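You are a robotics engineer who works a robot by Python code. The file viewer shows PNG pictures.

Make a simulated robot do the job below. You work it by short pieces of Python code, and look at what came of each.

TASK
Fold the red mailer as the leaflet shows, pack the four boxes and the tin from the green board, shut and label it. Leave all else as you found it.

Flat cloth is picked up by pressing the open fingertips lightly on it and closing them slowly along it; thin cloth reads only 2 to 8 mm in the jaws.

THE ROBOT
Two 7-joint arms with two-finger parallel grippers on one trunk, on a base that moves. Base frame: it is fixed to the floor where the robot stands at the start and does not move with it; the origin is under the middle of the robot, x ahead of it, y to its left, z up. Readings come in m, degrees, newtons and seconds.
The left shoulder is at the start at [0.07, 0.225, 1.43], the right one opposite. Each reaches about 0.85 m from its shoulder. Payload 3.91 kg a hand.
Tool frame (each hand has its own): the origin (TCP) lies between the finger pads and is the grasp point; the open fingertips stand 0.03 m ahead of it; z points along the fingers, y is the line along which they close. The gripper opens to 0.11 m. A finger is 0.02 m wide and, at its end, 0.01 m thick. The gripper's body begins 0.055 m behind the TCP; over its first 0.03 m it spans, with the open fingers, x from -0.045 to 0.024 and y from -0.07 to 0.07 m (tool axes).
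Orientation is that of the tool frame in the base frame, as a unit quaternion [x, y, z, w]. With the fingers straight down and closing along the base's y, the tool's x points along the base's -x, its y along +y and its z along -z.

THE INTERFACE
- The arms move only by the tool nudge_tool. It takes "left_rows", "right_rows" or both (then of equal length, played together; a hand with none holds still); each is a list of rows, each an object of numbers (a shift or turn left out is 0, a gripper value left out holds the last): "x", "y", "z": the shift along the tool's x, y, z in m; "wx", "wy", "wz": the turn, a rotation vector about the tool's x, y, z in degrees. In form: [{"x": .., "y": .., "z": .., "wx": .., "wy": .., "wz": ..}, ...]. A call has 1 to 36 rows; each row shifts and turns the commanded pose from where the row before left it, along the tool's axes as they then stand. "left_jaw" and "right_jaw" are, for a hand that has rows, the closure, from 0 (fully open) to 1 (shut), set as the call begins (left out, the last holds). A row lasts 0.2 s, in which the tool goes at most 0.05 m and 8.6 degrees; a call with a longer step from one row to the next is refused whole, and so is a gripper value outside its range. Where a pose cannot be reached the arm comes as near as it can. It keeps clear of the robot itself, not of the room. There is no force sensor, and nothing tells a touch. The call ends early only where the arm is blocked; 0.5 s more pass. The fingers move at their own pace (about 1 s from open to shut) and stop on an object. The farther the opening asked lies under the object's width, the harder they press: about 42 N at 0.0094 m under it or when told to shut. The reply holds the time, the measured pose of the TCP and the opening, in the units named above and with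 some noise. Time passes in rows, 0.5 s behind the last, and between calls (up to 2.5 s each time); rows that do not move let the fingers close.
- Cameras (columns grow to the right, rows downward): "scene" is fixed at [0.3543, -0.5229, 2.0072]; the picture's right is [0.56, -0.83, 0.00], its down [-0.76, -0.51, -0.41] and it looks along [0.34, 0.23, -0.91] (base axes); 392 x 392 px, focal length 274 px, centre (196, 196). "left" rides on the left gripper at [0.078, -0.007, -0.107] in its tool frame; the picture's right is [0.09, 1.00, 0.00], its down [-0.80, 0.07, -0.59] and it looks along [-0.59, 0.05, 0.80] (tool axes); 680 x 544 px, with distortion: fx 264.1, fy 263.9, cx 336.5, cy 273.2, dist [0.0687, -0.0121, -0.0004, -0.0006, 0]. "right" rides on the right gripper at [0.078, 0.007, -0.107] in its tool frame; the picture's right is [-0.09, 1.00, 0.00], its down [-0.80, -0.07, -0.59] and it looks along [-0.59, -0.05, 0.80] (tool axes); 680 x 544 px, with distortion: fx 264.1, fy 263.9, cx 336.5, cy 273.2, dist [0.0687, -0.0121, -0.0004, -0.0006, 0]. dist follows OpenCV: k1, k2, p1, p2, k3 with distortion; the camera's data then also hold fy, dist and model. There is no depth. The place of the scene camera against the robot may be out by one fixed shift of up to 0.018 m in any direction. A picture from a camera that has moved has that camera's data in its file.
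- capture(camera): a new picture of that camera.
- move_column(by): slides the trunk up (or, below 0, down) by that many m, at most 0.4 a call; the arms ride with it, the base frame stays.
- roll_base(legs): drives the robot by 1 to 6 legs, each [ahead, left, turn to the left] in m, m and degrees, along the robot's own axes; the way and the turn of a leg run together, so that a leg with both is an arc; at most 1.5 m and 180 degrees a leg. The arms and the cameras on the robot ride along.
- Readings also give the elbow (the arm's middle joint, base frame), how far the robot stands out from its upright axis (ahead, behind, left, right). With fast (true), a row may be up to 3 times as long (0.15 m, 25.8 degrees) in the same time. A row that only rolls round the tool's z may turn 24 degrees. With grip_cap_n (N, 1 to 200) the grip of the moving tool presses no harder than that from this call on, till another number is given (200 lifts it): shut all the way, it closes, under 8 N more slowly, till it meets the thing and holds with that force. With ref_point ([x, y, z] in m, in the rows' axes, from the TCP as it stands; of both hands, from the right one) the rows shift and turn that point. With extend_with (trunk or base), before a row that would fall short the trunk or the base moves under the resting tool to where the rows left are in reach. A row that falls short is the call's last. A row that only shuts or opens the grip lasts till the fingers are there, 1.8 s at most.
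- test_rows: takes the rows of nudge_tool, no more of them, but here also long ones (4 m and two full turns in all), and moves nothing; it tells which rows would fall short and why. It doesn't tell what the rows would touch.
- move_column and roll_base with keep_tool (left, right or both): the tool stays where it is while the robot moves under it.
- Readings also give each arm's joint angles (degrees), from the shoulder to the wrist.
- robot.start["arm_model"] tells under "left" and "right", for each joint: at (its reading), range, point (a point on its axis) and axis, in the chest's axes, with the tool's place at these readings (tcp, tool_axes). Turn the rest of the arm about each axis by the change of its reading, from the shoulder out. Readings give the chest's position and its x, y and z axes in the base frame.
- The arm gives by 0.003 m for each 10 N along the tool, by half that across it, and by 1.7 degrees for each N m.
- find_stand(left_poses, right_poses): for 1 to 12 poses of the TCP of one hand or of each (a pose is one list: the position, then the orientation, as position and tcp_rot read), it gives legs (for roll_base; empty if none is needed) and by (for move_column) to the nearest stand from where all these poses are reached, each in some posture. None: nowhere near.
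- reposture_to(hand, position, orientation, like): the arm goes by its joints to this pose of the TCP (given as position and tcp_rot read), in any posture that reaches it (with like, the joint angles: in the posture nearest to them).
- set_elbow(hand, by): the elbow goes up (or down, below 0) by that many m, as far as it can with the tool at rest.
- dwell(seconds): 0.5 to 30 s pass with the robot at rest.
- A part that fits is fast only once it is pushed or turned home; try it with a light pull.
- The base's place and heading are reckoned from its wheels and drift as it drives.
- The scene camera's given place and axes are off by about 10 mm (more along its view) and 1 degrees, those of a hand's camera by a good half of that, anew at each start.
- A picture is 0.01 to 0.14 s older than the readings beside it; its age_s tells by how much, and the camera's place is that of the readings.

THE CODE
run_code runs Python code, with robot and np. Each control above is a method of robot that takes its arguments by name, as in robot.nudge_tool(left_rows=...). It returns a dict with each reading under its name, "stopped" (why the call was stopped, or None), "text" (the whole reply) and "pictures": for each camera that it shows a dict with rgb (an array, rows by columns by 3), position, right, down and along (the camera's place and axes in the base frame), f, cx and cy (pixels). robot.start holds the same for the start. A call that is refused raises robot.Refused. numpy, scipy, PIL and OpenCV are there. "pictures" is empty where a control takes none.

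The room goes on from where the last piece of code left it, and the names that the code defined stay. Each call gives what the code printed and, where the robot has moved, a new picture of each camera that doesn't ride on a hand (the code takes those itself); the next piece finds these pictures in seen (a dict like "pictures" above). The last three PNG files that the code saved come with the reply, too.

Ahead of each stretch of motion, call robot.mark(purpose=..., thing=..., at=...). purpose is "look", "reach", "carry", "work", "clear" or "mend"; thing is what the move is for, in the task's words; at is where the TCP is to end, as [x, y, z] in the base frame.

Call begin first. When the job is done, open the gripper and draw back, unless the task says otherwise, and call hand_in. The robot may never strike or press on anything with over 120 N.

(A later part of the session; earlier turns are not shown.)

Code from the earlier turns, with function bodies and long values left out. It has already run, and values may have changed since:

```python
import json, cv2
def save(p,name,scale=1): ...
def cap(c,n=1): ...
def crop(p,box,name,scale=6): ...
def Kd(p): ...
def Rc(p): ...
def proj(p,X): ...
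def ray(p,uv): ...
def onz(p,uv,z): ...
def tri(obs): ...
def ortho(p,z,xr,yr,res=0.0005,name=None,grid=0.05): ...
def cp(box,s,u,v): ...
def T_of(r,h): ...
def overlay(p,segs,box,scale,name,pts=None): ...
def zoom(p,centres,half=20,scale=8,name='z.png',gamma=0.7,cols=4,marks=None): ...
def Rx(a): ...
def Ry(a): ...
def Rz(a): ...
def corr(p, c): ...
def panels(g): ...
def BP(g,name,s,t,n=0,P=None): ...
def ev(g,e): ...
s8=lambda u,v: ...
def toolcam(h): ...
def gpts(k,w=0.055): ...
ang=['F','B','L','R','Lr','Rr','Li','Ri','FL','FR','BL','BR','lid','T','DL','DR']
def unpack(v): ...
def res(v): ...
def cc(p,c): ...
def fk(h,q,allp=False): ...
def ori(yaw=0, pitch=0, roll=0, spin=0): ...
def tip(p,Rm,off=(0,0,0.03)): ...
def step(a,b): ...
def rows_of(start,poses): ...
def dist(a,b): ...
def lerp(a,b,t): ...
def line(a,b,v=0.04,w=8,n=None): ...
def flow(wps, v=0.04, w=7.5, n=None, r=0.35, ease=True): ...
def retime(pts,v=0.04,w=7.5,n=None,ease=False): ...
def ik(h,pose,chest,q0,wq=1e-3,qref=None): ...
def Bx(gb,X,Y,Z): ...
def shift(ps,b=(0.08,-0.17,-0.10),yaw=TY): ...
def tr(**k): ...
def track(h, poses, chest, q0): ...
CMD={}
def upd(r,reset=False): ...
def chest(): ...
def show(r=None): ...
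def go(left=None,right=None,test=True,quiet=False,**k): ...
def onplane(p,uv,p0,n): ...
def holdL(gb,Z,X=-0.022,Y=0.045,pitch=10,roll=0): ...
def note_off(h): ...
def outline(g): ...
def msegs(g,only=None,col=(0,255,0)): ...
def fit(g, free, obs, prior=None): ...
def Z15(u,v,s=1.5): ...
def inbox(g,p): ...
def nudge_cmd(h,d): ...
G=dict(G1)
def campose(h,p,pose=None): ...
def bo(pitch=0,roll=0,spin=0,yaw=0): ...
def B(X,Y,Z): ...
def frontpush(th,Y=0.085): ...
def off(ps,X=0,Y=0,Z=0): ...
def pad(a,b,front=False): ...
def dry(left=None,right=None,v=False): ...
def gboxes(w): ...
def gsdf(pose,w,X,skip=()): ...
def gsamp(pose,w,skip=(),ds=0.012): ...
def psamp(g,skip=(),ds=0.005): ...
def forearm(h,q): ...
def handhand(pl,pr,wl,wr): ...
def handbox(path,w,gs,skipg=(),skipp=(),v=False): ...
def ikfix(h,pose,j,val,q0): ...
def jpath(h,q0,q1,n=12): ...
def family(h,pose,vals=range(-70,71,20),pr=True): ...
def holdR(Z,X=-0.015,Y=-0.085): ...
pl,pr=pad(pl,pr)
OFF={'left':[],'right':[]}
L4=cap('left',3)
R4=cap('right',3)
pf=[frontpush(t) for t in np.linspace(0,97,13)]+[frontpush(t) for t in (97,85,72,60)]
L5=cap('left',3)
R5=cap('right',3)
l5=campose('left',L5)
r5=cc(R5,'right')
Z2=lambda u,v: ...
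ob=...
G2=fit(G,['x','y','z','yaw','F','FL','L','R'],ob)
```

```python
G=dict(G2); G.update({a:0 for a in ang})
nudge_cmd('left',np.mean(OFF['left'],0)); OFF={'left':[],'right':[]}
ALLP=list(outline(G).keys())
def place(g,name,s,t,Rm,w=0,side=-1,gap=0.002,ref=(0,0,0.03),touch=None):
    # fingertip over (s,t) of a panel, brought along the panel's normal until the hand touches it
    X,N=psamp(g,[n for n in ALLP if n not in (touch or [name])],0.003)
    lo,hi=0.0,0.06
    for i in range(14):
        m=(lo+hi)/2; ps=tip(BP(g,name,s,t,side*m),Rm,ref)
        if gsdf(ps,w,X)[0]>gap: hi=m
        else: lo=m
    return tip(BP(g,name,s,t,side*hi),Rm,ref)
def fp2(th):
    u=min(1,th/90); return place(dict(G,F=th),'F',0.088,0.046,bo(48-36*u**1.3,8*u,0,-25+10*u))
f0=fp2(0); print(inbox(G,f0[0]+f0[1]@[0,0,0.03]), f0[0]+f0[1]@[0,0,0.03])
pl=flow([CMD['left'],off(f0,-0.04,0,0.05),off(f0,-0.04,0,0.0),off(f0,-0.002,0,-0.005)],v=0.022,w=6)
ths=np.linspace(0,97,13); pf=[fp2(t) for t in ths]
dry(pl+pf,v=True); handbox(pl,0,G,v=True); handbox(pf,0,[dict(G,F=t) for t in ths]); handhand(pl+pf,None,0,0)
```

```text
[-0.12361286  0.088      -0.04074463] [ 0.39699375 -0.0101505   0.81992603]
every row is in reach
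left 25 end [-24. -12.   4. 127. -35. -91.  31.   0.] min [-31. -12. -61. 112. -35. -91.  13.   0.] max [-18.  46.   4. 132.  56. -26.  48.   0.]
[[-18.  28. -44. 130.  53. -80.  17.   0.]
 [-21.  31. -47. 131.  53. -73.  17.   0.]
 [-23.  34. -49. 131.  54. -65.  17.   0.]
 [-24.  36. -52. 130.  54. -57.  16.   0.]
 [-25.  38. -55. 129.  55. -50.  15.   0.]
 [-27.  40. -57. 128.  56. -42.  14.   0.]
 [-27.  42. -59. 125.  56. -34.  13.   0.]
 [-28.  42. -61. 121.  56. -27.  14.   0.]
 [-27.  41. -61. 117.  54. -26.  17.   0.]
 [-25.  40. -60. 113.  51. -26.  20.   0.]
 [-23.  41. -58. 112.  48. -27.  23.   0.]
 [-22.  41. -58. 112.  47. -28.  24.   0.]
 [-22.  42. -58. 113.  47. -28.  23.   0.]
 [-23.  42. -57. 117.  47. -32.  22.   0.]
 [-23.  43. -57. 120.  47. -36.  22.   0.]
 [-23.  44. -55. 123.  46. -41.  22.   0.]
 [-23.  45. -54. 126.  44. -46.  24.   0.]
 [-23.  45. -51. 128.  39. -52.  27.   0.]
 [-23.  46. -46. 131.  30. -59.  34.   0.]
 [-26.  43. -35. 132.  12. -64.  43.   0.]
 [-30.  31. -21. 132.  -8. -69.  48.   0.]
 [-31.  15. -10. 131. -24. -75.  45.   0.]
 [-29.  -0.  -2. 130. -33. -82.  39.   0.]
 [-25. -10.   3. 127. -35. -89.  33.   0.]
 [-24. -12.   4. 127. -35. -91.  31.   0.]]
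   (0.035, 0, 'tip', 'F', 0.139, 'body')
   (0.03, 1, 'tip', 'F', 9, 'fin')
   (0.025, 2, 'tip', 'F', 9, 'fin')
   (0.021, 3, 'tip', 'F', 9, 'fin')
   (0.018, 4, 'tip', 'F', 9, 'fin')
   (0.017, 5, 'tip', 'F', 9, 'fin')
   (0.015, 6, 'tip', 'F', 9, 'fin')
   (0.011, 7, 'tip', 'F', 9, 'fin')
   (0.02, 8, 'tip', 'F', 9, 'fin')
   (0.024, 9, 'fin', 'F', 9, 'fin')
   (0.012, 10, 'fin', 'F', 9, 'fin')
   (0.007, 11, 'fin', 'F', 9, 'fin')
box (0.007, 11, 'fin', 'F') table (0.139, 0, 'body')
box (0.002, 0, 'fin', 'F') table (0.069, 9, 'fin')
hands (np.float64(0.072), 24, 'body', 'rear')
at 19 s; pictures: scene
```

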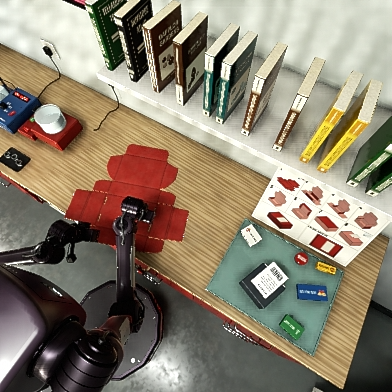

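```python
def fp2(th):
    u=min(1,th/90); return place(dict(G,F=th),'F',0.086,0.050,bo(48-33*u**1.3,5*u,0,-22+22*u))
f0=fp2(0); print(f0[0]+f0[1]@[0,0,0.03])
pl=flow([CMD['left'],off(f0,-0.042,0,0.052),off(f0,-0.036,0,0.0),off(f0,-0.002,0,-0.005)],v=0.024,w=6.5)
ths=np.linspace(0,96,13); pf=[fp2(t) for t in ths]
pr=[(CMD['right'][0]-[0,0,0.001*min(i+1,3)],CMD['right'][1]) for i in range(3)]
dry(pl+pf,pr); handbox(pl,0,G)
robot.mark(purpose='mend',thing='red mailer, front wall',at=pf[3][0].tolist())
r=go(pl+pf[1:4],pr); note_off('left')
def look(g,only=None,n=3,box=(0,0,680,440),sc=2,scene=None,free=('left','right')):
    global Lc,Rc_,Sc
    Lp,Rp=cap('left',n),cap('right',n)
    Lc=campose('left',Lp) if 'left' in free else cc(Lp,'left'); Rc_=campose('right',Rp) if 'right' in free else cc(Rp,'right')
    sg=msegs(g,only) if g else []
    overlay(Lc,sg,box,sc,'a.png'); overlay(Rc_,sg,box,sc,'b.png')
    if scene: Sc=cc(cap('scene',n),'scene'); overlay(Sc,sg,scene,int(1100/(scene[2]-scene[0])),'s.png')
look(dict(G,F=24),free=('left',))
```

```text
[ 0.3940377  -0.01350635  0.82534595]
every row is in reach
left 24 end [ -9.  26. -41. 125.  59. -91.   7.   0.] min [-18.  26. -76. 111.  53. -91.   7.   0.] max [ -7.  44. -41. 131.  69. -31.  27.   0.]
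right 24 end [ 14.  -7. -35.  81.  22. -89.   3.   0.] min [ 14.  -7. -36.  81.  22. -89.   3.   0.] max [ 14.  -7. -35.  81.  22. -89.   3.   0.]
box (0.007, 10, 'fin', 'F') table (0.139, 0, 'body')
EXTRA ["left joints allow a turn about the tool's z of: [210.0, -190.0]", "right joints allow a turn about the tool's z of: [20.0, -340.0]"]
left pos [ 0.368  -0.016   0.8814] meas-cmd mm [-1.4  0.9 -0.9] deg [-0.   0.3 -0.2] w 0.0 q [-12  42 -71 121  64 -45  19]
right pos [ 0.5663 -0.1323  0.8954] meas-cmd mm [ 1.5 -1.6  8.4] deg [ 0.3 -0.4  0.1] w 0.0001 q [ 14  -6 -36  83  22 -90   3]
t 22.1 stopped None base [0.0785, -0.167, 2.9] chest [0.0796, -0.1675, 1.3418]
at 22 s; pictures: scene, a.png, b.png
```

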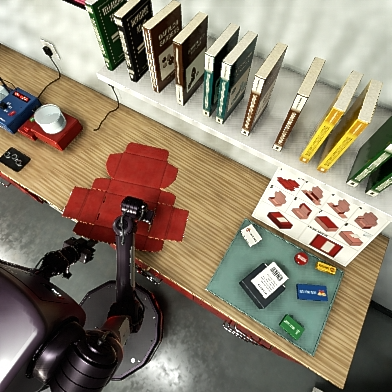

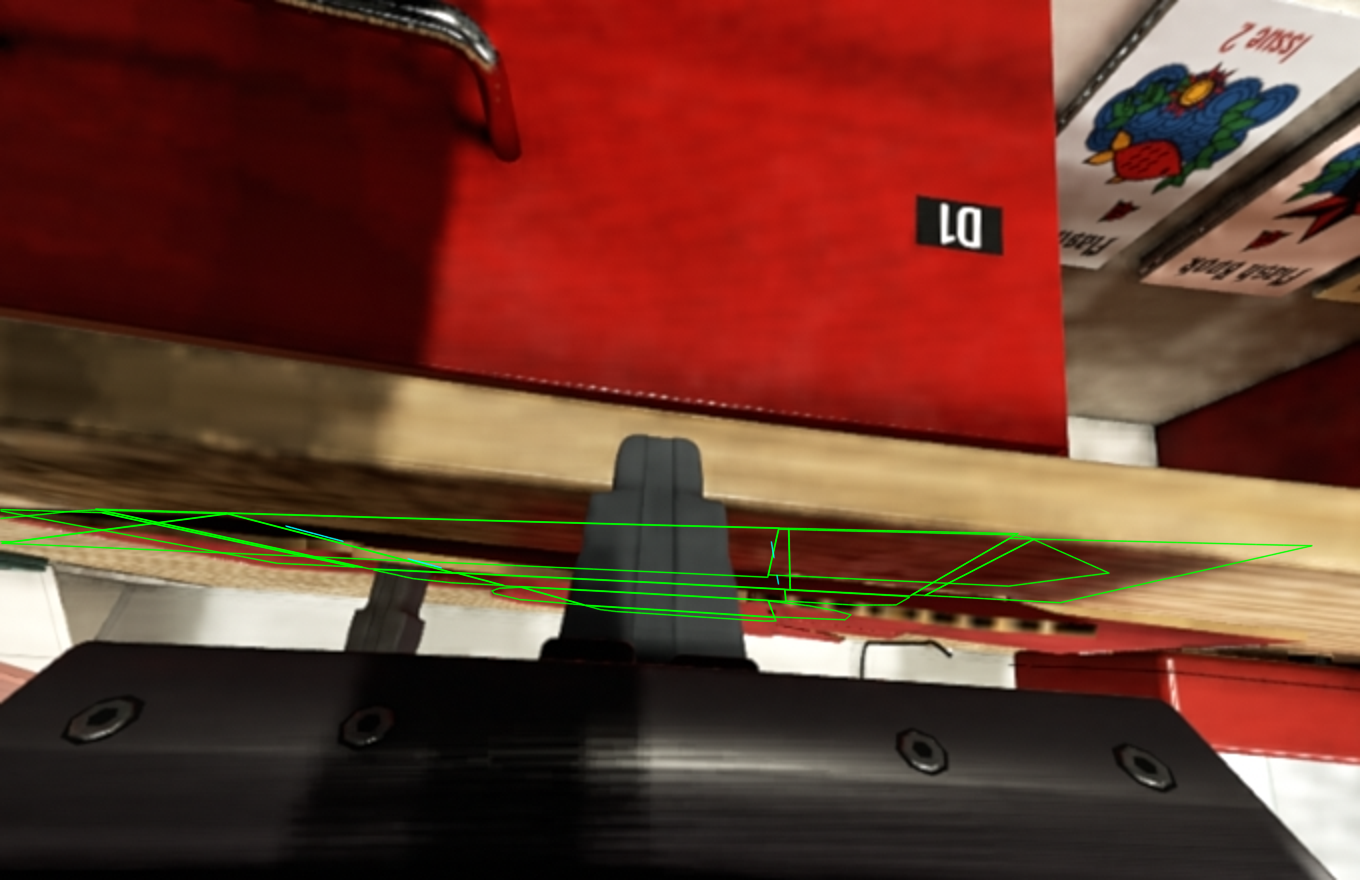

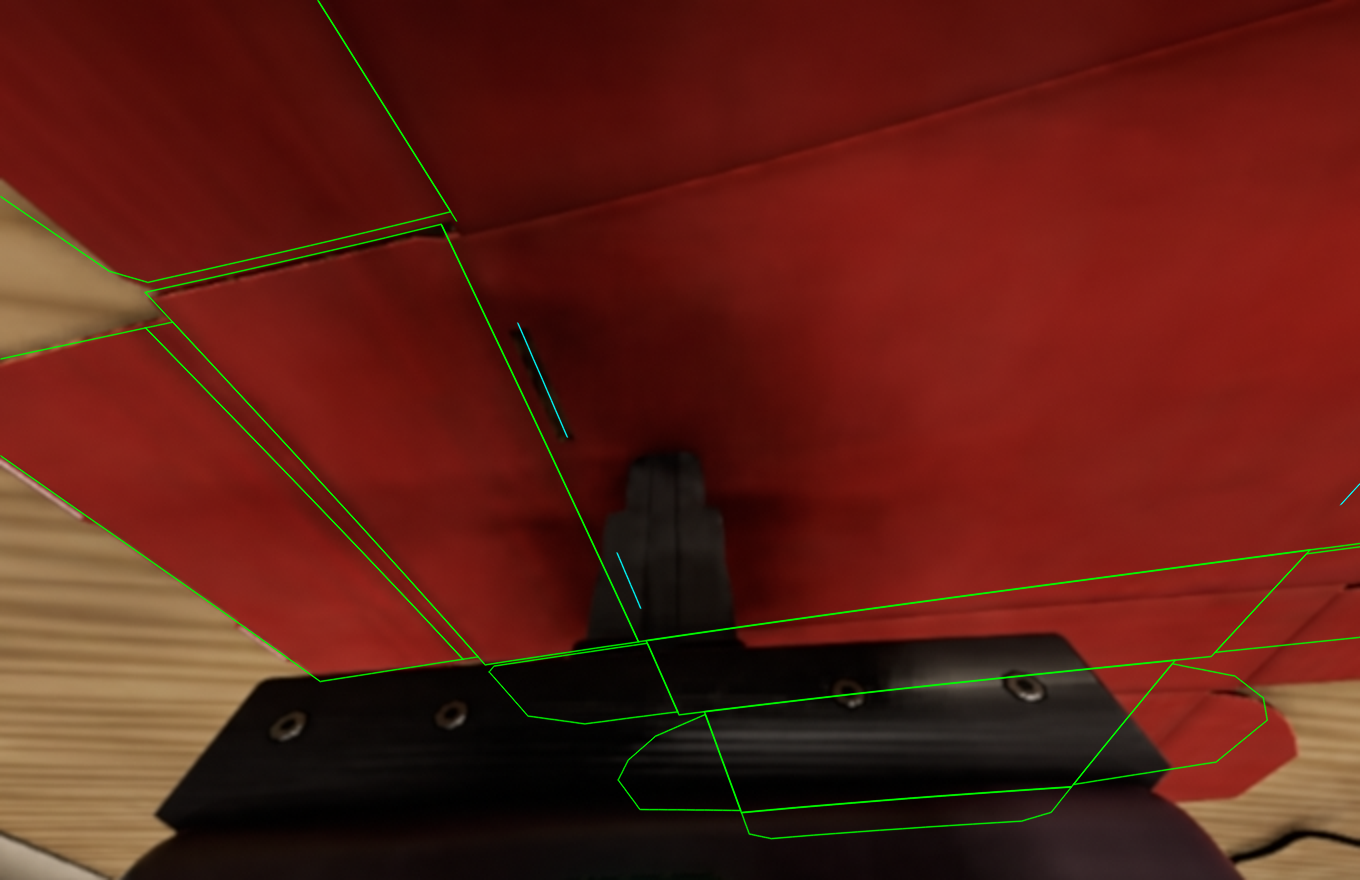

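```python
def GR(g): return Rz(g['yaw'])@Ry(g.get('ry',0))@Rx(g.get('rx',0))
def BP(g,name,s,t,n=0,P=None):
    o,al,ou,nn=(P or panels(g))[name]
    return np.array([g['x'],g['y'],g['z']])+GR(g)@(o+al*s+ou*t+nn*n)
G['rx']=0;G['ry']=0
r6=cc(Rc_ if False else cap('right',3),'right'); l6=Lc
S6=cc(cap('scene',4),'scene')
ob=[(r6,'floor','-b','-ae',*Z2(457,235)),(r6,'floor','-s2','-ys',*Z2(515,332)),(r6,'floor','-s1','-ys',*Z2(567,441)),(r6,'floor','b','ae',*Z2(1345,587)),(r6,'B','ae','Hb',*Z2(1222,691)),(r6,'R','-bo','H',*Z2(155,297)),(r6,'DL','d1','dh',*Z2(1297,748)),(r6,'DL','d2','dh',*Z2(1236,796)),(l6,'FL',0.0635,'le-0.024',*Z2(1095,630))]
G3=fit(G,['x','y','z','yaw','rx','ry','F','R','B'],ob,prior={'R':3,'B':3,'F':10})
overlay(r6,msegs(G3),(0,0,680,440),2,'b.png'); overlay(l6,msegs(G3,['floor','F','FL','FR']),(0,200,680,360),2,'a.png'); overlay(S6,msegs(G3),(50,130,210,270),7,'s.png')
print([BP(G3,'floor',x,y).round(4) for x in(-.078,.078) for y in(-.118,.118)])
```

```text
{'x': 0.5432, 'y': -0.0394, 'z': 0.8746, 'yaw': 21.0215, 'rx': 2.5651, 'ry': 5.8496, 'F': -1.3723, 'R': -5.5244, 'B': 6.5073} res [  5.5  -2.2   9.6   3.3   8.4   5.6   3.   -4.3   7.9  -3.4  -6.9  -9.3
  -2.8   2.7  -1.   -1.1 -17.3  -0.3  -1.8   2.2  -0.1]
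[array([ 0.5126, -0.1774,  0.8773]), array([0.429 , 0.043 , 0.8878]), array([ 0.6574, -0.1218,  0.8614]), array([0.5738, 0.0987, 0.8719])]
at 22 s; pictures: b.png, a.png, s.png
```

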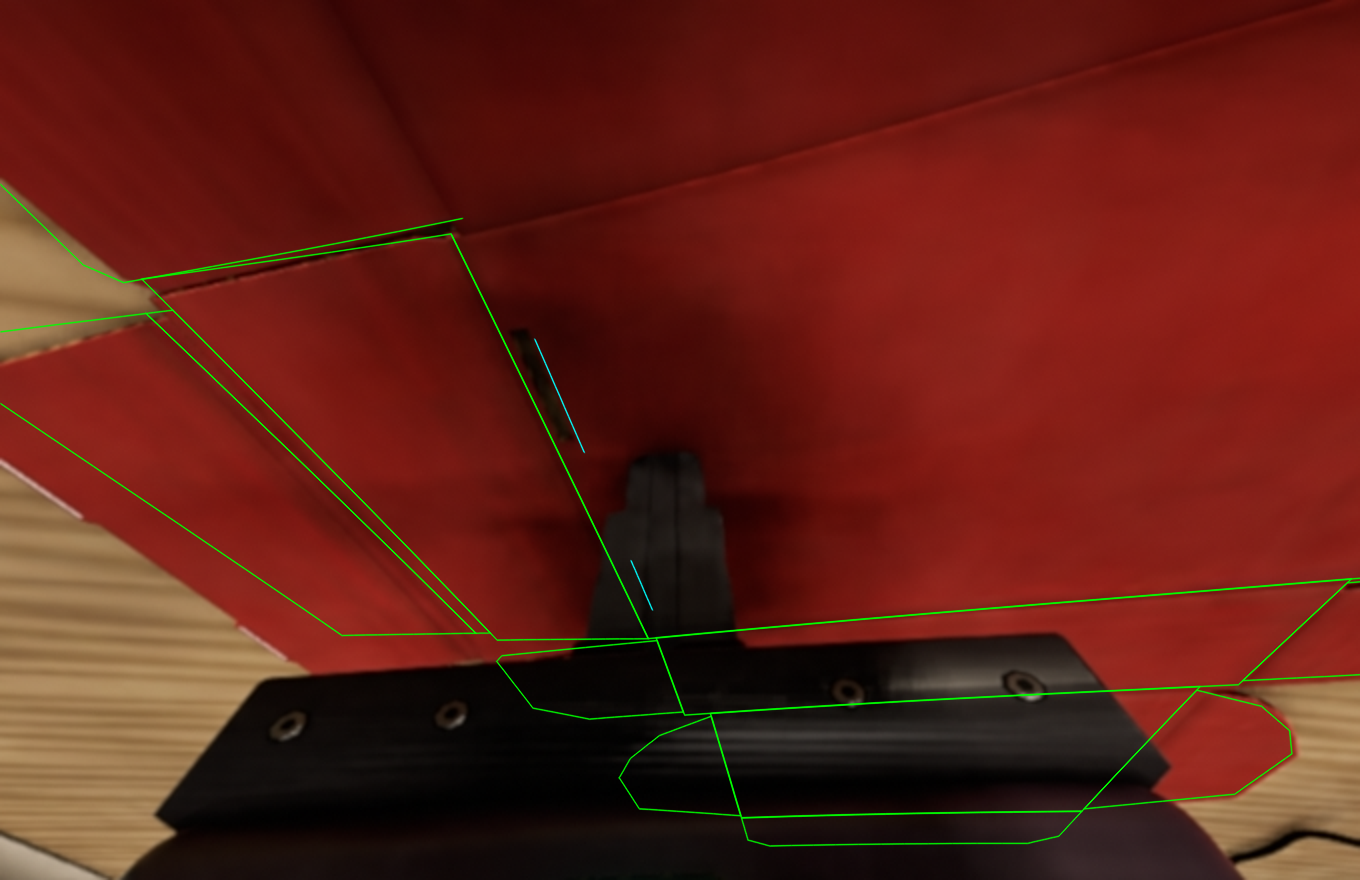

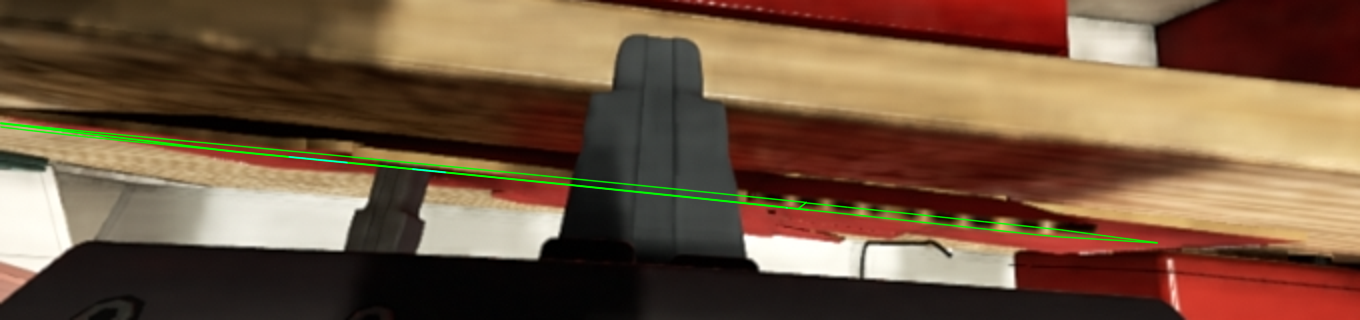

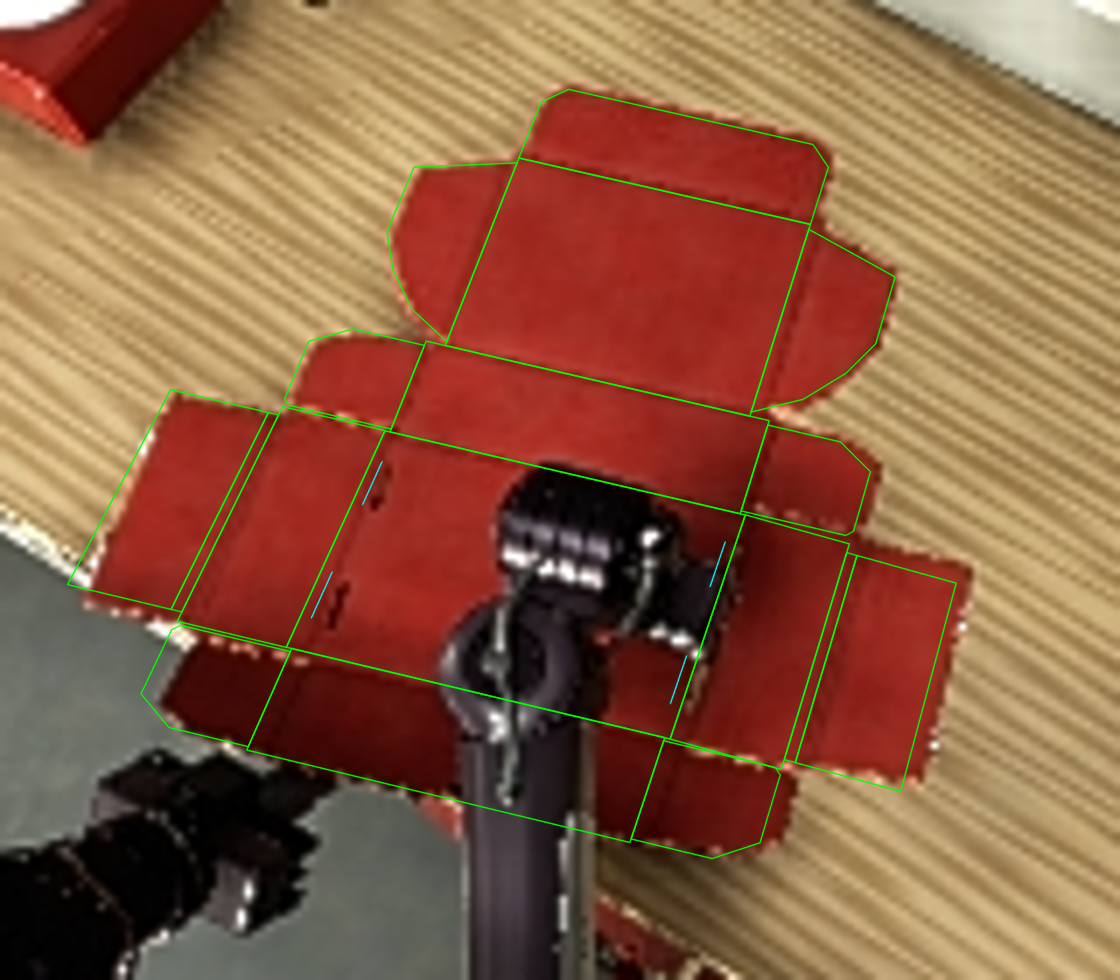

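```python
S7=lambda u,v: cp((50,130),7,u,v)
ob=[(r6,'floor','-b','-ae',*Z2(457,235)),(r6,'floor','-s2','-ys',*Z2(517,330)),(r6,'floor','-s1','-ys',*Z2(567,441)),(r6,'floor','b','ae',*Z2(1345,587)),(r6,'B','ae','Hb',*Z2(1222,691)),(r6,'R','-bo','H',*Z2(155,297)),
(S6,'Li','bi','hi',*S7(176,398)),(S6,'Li','-bi','hi',*S7(85,603)),(S6,'Ri','bi','hi',*S7(972,568)),(S6,'Ri','-bi','hi',*S7(923,780)),(S6,'floor','-s2','ys',*S7(332,626)),(S6,'floor','-s1','ys',*S7(346,585)),(S6,'FL','ht','le',*S7(160,702)),(S6,'FR','ht','le',*S7(780,845)),(S6,'BL','ht','le',*S7(318,348)),(S6,'BR','ht','le',*S7(880,467)),(l6,'FL',0.0635,0,*Z2(775,598))]
G3=fit(G,['x','y','z','yaw','rx','ry','F','R','B','L'],ob,prior={'R':5,'B':5,'F':20,'L':5})
print([BP(G3,'floor',x,y).round(4) for x in(-.078,.078) for y in(-.118,.118)], BP(G3,'floor',-0.015,-0.085))
overlay(l6,[],(0,220,340,350),4,'a.png');overlay(l6,[],(340,220,680,350),4,'b.png');overlay(l6,msegs(G3,['floor','F','FL','FR']),(0,200,680,360),2,'c.png')
```

```text
{'x': 0.5467, 'y': -0.0442, 'z': 0.8699, 'yaw': 21.6174, 'rx': 3.8776, 'ry': 1.7605, 'F': 8.9242, 'R': 0.7252, 'B': -0.0247, 'L': -3.7375} res [ 1.3 -1.4  1.9  1.6  1.4  2.  -2.   1.4  2.5 -1.9 -1.3 -1.9  0.4 -0.3
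  0.1 -0.7 -0.6  0.3 -1.1  0.7 -1.1 -0.3 -0.3 -1.3 -0.9 -0.6 -0.6 -0.4
 -0.6 -1.  -0.2  0.5 -3.4 -0.4  0.1 -0.   0.4 -0.7]
[array([ 0.5173, -0.1825,  0.8644]), array([0.4311, 0.0366, 0.8803]), array([ 0.6623, -0.125 ,  0.8596]), array([0.576 , 0.0941, 0.8755])] [ 0.56381475 -0.12863381  0.86465765]
at 22 s; pictures: a.png, b.png, c.png
```

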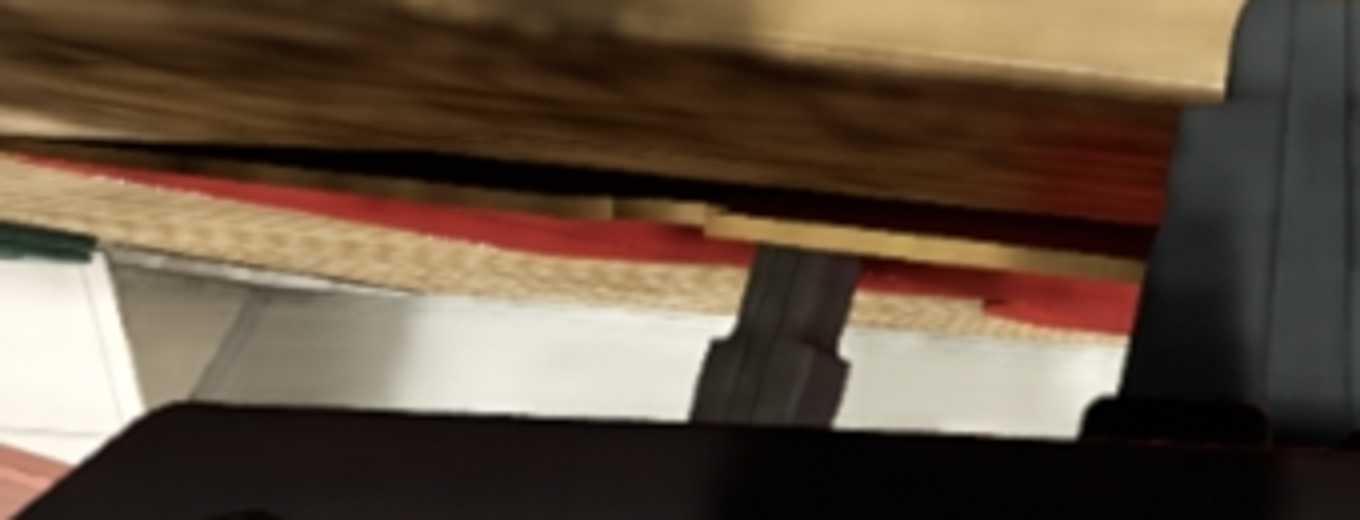

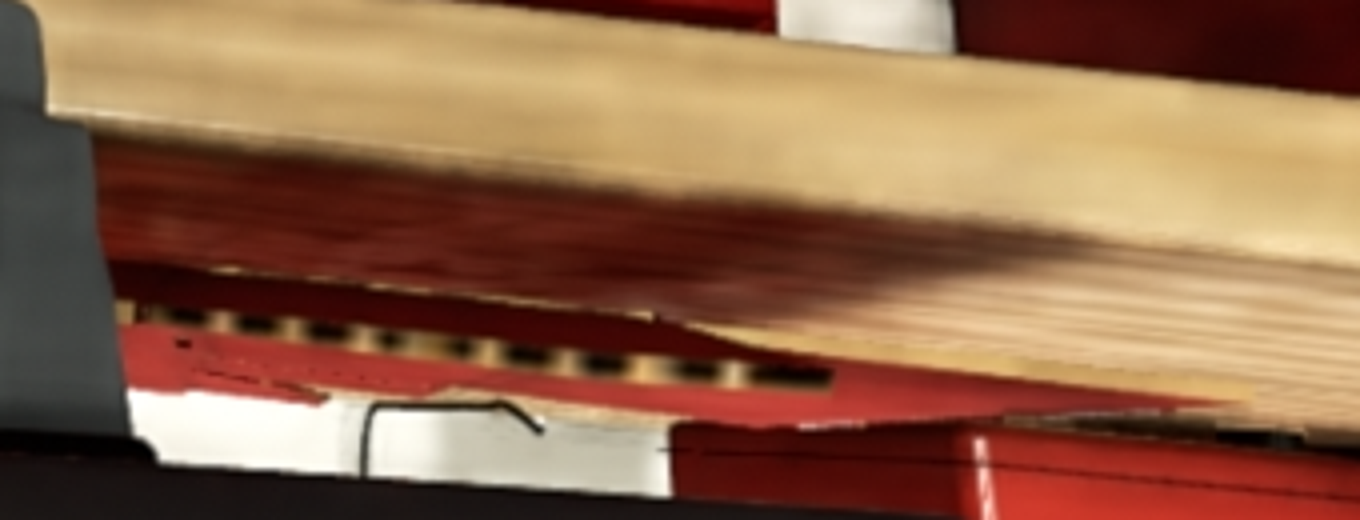

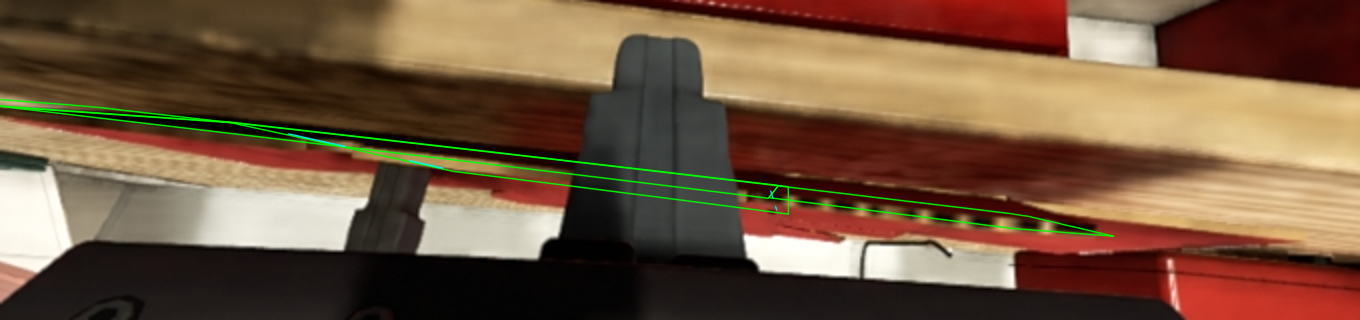

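```python
def psamp(g,skip=(),ds=0.005):
    P=panels(g); X=[];N=[]
    for n,pl_ in outline(g).items():
        if n in skip: continue
        key_=(n,ds,tuple(np.round(np.ravel(pl_),4)))
        if key_ not in PCACHE:
            a=np.array(pl_); Q=[]
            for i in range(len(a)):
                p,q=a[i],a[(i+1)%len(a)]; Q+=list(np.linspace(p,q,max(2,int(np.linalg.norm(q-p)/0.003))))
            cont=(a*1e4).astype(np.float32)
            for s in np.arange(a[:,0].min(),a[:,0].max(),ds*1.3):
                for t in np.arange(a[:,1].min(),a[:,1].max(),ds*1.3):
                    if cv2.pointPolygonTest(cont,(float(s*1e4),float(t*1e4)),False)>0: Q.append((s,t))
            PCACHE[key_]=np.array(Q)
        Q=PCACHE[key_]; o,al,ou,nn=P[n]
        X.append((o+Q[:,:1]*al+Q[:,1:]*ou)@GR(g).T+[g['x'],g['y'],g['z']]); N+=[n]*len(Q)
    return np.vstack(X),np.array(N)
PCACHE={}
G.update(x=0.5462,y=-0.0450,yaw=21.6)
def holdR(Z,X=-0.018,Y=-0.038): return tip(B(X,Y,Z),bo(8,7,0,-10),(0.0093,0.004,0.03))
h0=CMD['right']
pr=flow([h0,(h0[0]+[0,0,0.02],h0[1]),holdR(0.02),holdR(0.006)],v=0.016,w=4)+line(holdR(0.006),holdR(-0.005),n=3)
def fp2(th):
    u=min(1,th/90); return place(dict(G,F=th),'F',0.086+0.012*u,0.050,bo(48-33*u**1.3,6*u,0,-22+22*u),gap=0.003)
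ths=np.linspace(32,96,9); pf=[fp2(t) for t in ths]
pl=[CMD['left']]*len(pr)
dry(pl+pf,pr); handhand(pl+pf,pr,0,0); handhand(pl+pf+[fp2(115)],pr,0,0)
handbox([pr[-1]]*3,0,[dict(G,F=t) for t in (96,110,120)],skipp=('floor',),v=True)
```

```text
every row is in reach
left 18 end [-22.  16. -22. 128.  26. -87.  20.   0.] min [-23.  16. -70. 121.  26. -87.  20.   0.] max [-10.  44. -22. 131.  63. -45.  31.   0.]
right 18 end [ 21.  -8. -49.  72.  26. -91.  14.   0.] min [ 15.  -8. -50.  72.  22. -94.   3.   0.] max [ 22.  -6. -36.  82.  27. -90.  14.   0.]
hands (np.float64(0.019), 17, 'body', 'rear')
hands (np.float64(0.019), 17, 'body', 'rear')
   (0.026, 0, 'body', 'F', 0.022, 'fin')
   (0.019, 1, 'car', 'F', 0.022, 'fin')
   (0.016, 2, 'fin', 'F', 0.022, 'fin')
box (0.016, 2, 'fin', 'F') table (0.022, 0, 'fin')
at 22 s; pictures: scene
```

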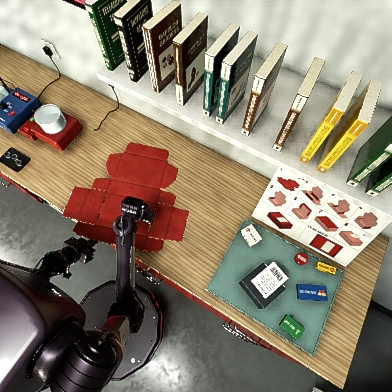

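```python
robot.mark(purpose='mend',thing='red mailer, floor',at=pr[-1][0].tolist())
r=go(None,pr); note_off('left')
look(dict(G,F=24),free=('left',),scene=(50,130,210,270))
```

```text
EXTRA ["right joints allow a turn about the tool's z of: [0.0, -350.0]"]
left pos [ 0.3681 -0.0175  0.8817] meas-cmd mm [-1.3 -0.6 -0.6] deg [ 0.1  0.  -0.4] w 0.0 q [-12  42 -71 121  64 -44  19]
right pos [ 0.5501 -0.087   0.8933] meas-cmd mm [ 1.7 -0.9  6.4] deg [ 0.3 -0.5  0.1] w 0.0001 q [ 21  -7 -50  75  26 -92  14]
t 24.2 stopped None base [0.0785, -0.167, 2.9] chest [0.0811, -0.1664, 1.3405]
at 24 s; pictures: scene, a.png, b.png, s.png
```

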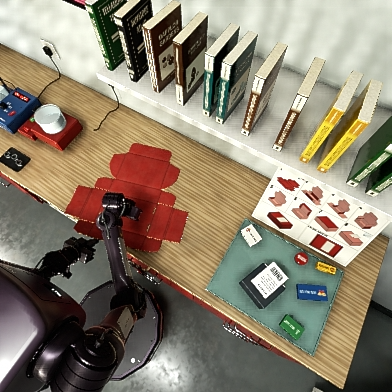

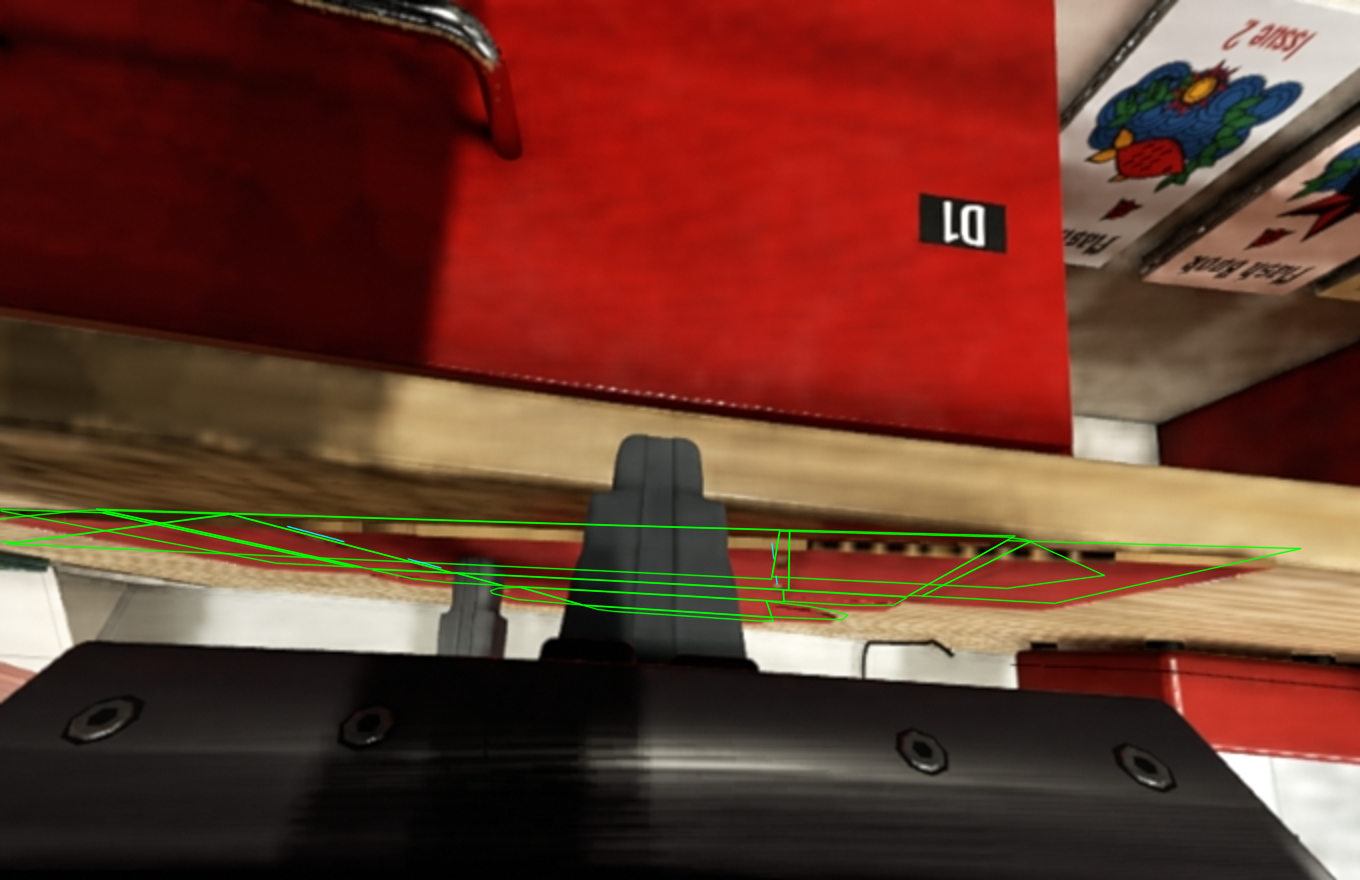

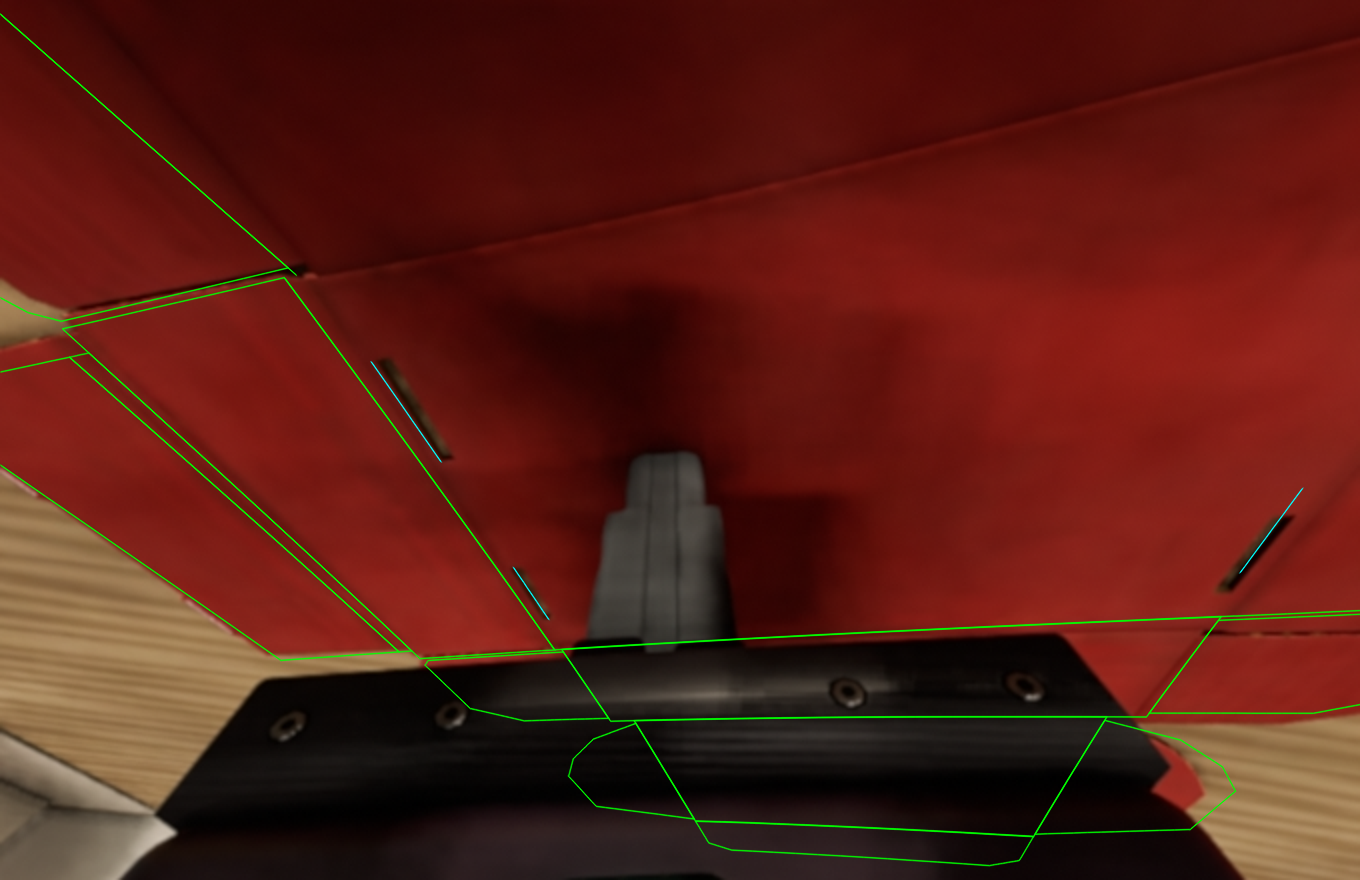

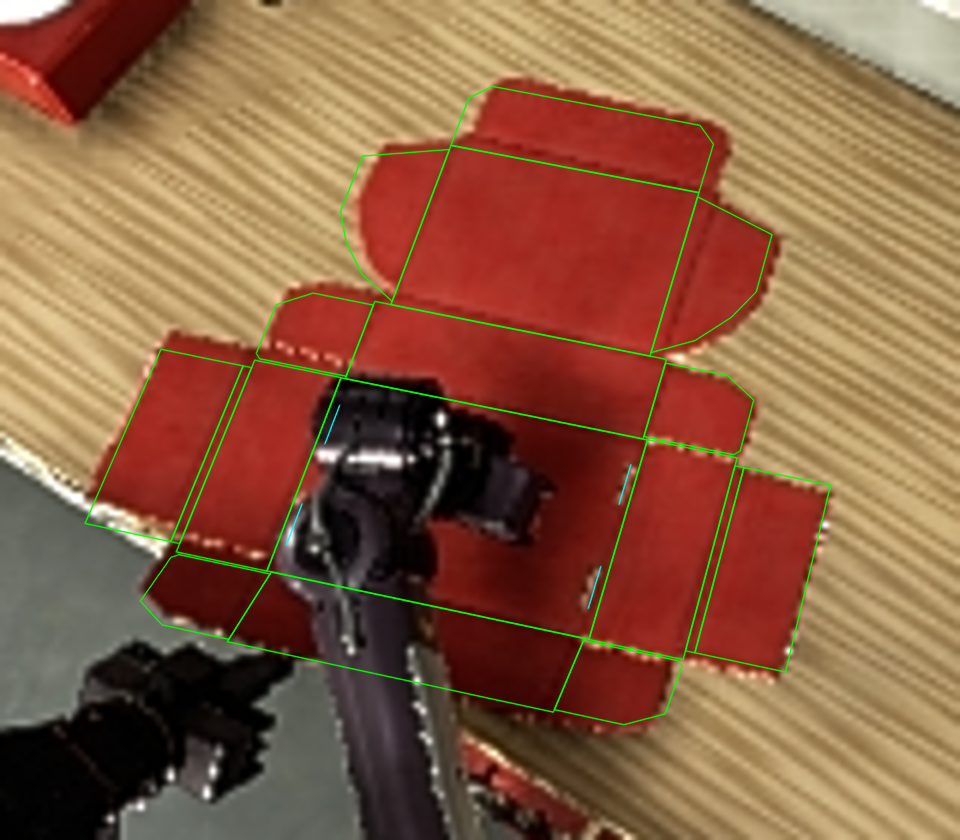

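```python
r7=cc(cap('right',3),'right'); l7=Lc
ob=[(r7,'floor','-b','-ae',*Z2(314,276)),(r7,'floor','-s2','-ys',*Z2(384,358)),(r7,'floor','-s1','-ys',*Z2(447,461)),(r7,'floor','b','ae',*Z2(1205,632)),(r7,'floor','s1','ys',*Z2(1288,517)),(r7,'floor','s2','ys',*Z2(1222,592)),(r7,'B','ae','Hb',*Z2(1135,724)),(r7,'floor','s1','-ys',*Z2(517,570)),(l7,'FL',0.0635,0,*Z2(810,545)),(l7,'Li','-bi','hi',*Z2(1277,567))]
G4=fit(G,['x','y','z','yaw','F'],ob)
print(inbox(G4,CMD['left'][0]+CMD['left'][1]@[0,0,0.03]))
G.update(x=G4['x'],y=G4['y'],yaw=G4['yaw'],z=0.8615)
def fp2(th):
    u=min(1,th/90); return place(dict(G,F=th),'F',0.09+0.008*u,0.047,bo(48-33*u**1.3,6*u,0,-20+20*u),gap=0.003)
ths=np.linspace(24,96,10); pf=[fp2(t) for t in ths]
print([inbox(G,p[0]+p[1]@[0,0,0.03]).round(3) for p in pf], pf[0][0]+pf[0][1]@[0,0,0.03])
dry(pf); handhand(pf+[fp2(115)],None,0,0); handbox([CMD['right']]*3,0,[dict(G,F=t) for t in (96,110,120)],skipp=('floor',),v=True)
```

```text
{'x': 0.5497, 'y': -0.0412, 'z': 0.8614, 'yaw': 19.3259, 'F': 14.5667} res [ 0.1 -2.   0.5  1.2  1.3  0.6  0.3  1.4  1.2 -0.7  2.1  1.  -3.3  2.3
 -0.6 -0.9 -2.2 -0.1 -0.5 -3. ]
[-0.14272719  0.07743579 -0.00131749]
[array([-0.131,  0.092, -0.004]), array([-0.129,  0.093,  0.006]), array([-0.126,  0.094,  0.016]), array([-0.121,  0.094,  0.024]), array([-0.116,  0.095,  0.031]), array([-0.11 ,  0.096,  0.037]), array([-0.104,  0.096,  0.041]), array([-0.098,  0.097,  0.044]), array([-0.091,  0.098,  0.047]), array([-0.084,  0.098,  0.048])] [0.39588148 0.00246284 0.85779694]
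every row is in reach
left 10 end [-25.   8. -11. 128.  -2. -87.  32.   0.] min [-28.   8. -69. 122.  -2. -87.  27.   0.] max [-11.  49. -11. 132.  57. -45.  47.   0.]
hands (np.float64(0.024), 8, 'body', 'rear')
   (0.024, 0, 'body', 'F', 0.022, 'fin')
   (0.016, 1, 'car', 'F', 0.022, 'fin')
   (0.014, 2, 'fin', 'F', 0.022, 'fin')
box (0.014, 2, 'fin', 'F') table (0.022, 0, 'fin')
at 24 s; pictures: scene
```

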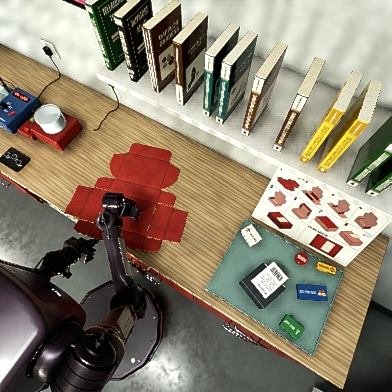

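```python
def fp2(th):
    u=min(1,th/90); return place(dict(G,F=th),'F',0.078+0.018*u,0.048,bo(48-33*u**1.3,6*u,0,-20+20*u),gap=0.003)
pf=[fp2(t) for t in (25,33,41,49,57)]
robot.mark(purpose='work',thing='red mailer, front wall',at=pf[-1][0].tolist())
r=go(pf); note_off('left')
look(dict(G,F=57),['F','FL','FR','floor'],free=('left',))
```

```text
EXTRA ["left joints allow a turn about the tool's z of: [360.0, -140.0]"]
left pos [0.3956 0.0041 0.9182] meas-cmd mm [-0.3  0.7 -1.7] deg [ 0.1  0.1 -0.4] w 0.0 q [-14  46 -53 131  41 -68  35]
right pos [ 0.5524 -0.083   0.8939] meas-cmd mm [4.  3.1 7. ] deg [ 0.6 -0.7 -0. ] w 0.0001 q [ 21  -7 -50  75  26 -92  14]
t 25.7 stopped None base [0.0785, -0.167, 2.9] chest [0.0813, -0.165, 1.3389]
at 26 s; pictures: scene, a.png, b.png
```

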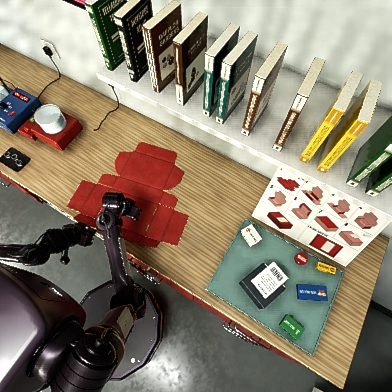

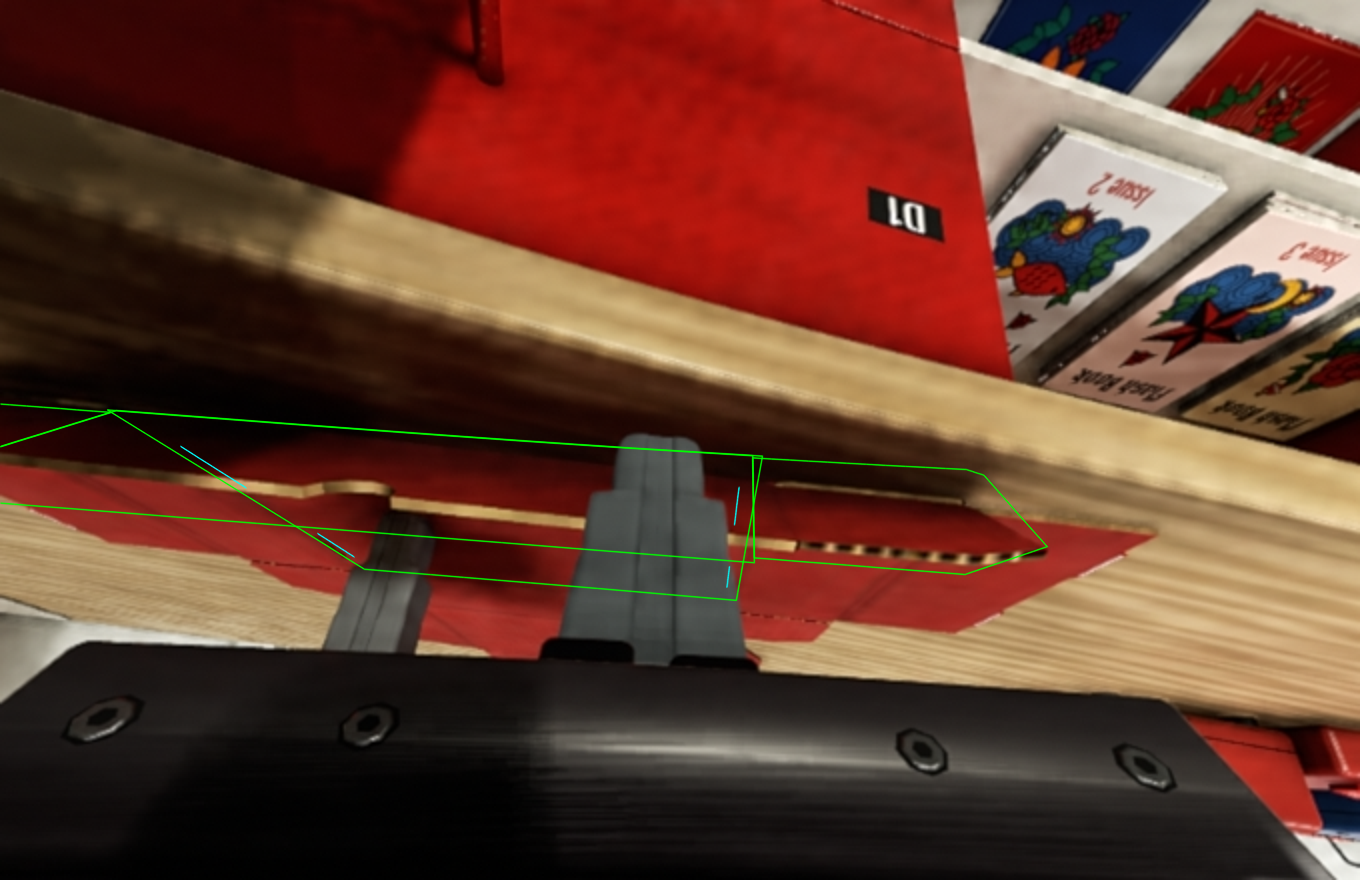

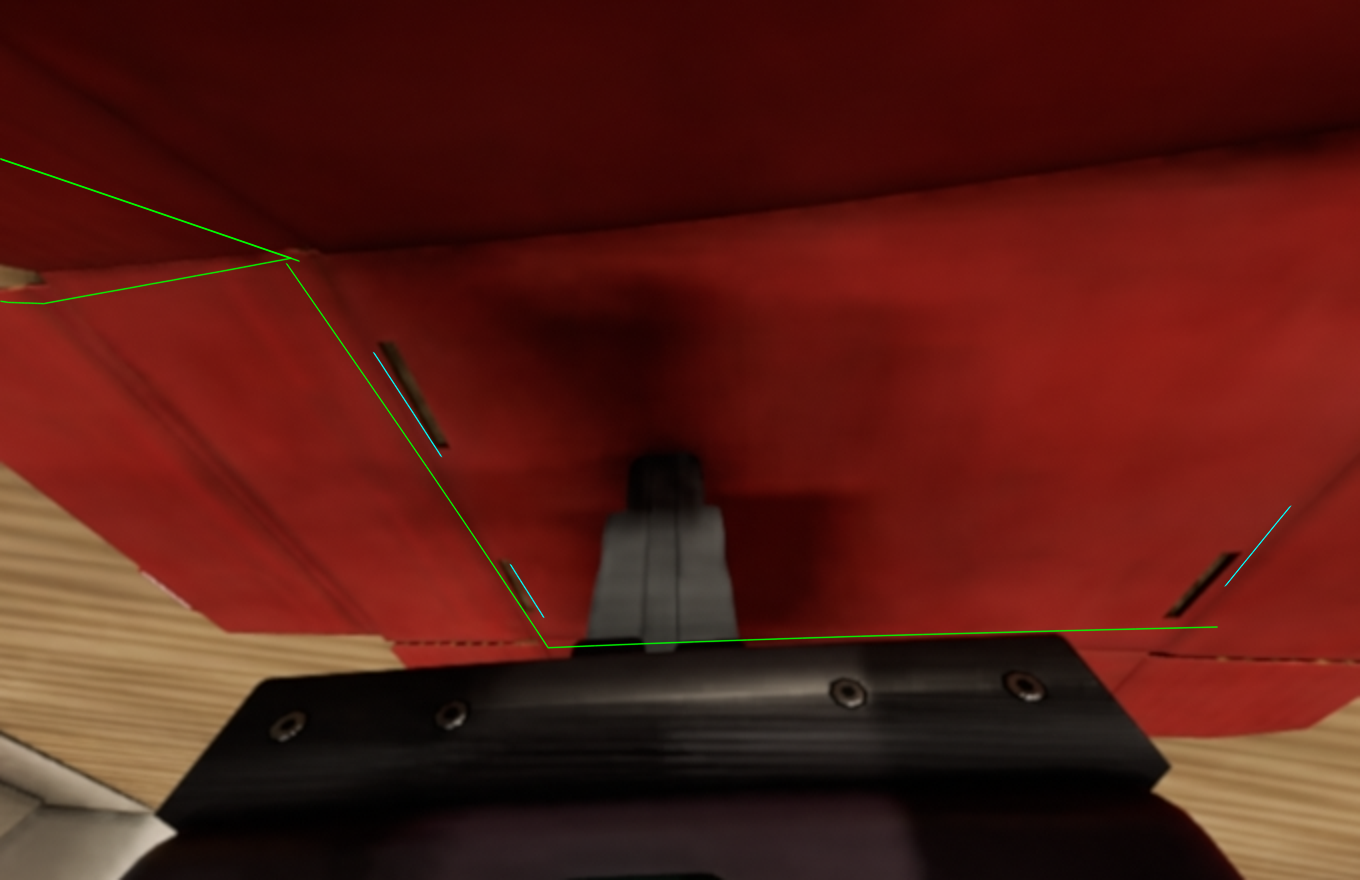

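```python
r8=cc(cap('right',3),'right'); l8=Lc
ob=[(r8,'floor','-b','-ae',*Z2(320,252)),(r8,'floor','-s2','-ys',*Z2(385,342)),(r8,'floor','-s1','-ys',*Z2(443,448)),(r8,'floor','b','ae',*Z2(1150,654)),(r8,'floor','s1','ys',*Z2(1233,553)),(r8,'floor','s2','ys',*Z2(1170,617)),(r8,'floor','s1','-ys',*Z2(502,562)),(r8,'Ri','bi','hi',*Z2(228,632)),(l8,'F','ae','Hf',*Z2(797,552)),(l8,'F',0.012,'Hf',*Z2(390,511)),(l8,'Li','-bi','hi',*Z2(1158,535)),(l8,'Li','bi','hi',*Z2(957,631)),(l8,'FL','ht','le',*Z2(1045,553))]
G4=fit(G,['x','y','z','yaw','F','rx','ry','FL'],ob)
print(inbox(G4,CMD['left'][0]+CMD['left'][1]@[0,0,0.03]),inbox(G4,CMD['right'][0]+CMD['right'][1]@[0,0,0.03]))
overlay(l8,msegs(G4),(0,120,680,360),2,'a.png')
```

```text
{'x': 0.5573, 'y': -0.0387, 'z': 0.8613, 'yaw': 14.3011, 'F': 44.4638, 'rx': -0.0513, 'ry': 1.1523, 'FL': -1.5161} res [-1.5 -1.8  0.4  1.4  0.8  1.7  0.2 -0.8  2.4 -0.9  1.6  0.1  0.8 -1.2
  0.4  0.4 -2.2  0.8  1.5 -1.4 -2.3  0.6 -3.9 -1.1 -0.5 -0.2]
[-0.13114587  0.07831045  0.03260984] [-0.016307   -0.047617   -0.00388101]
at 26 s; pictures: a.png
```

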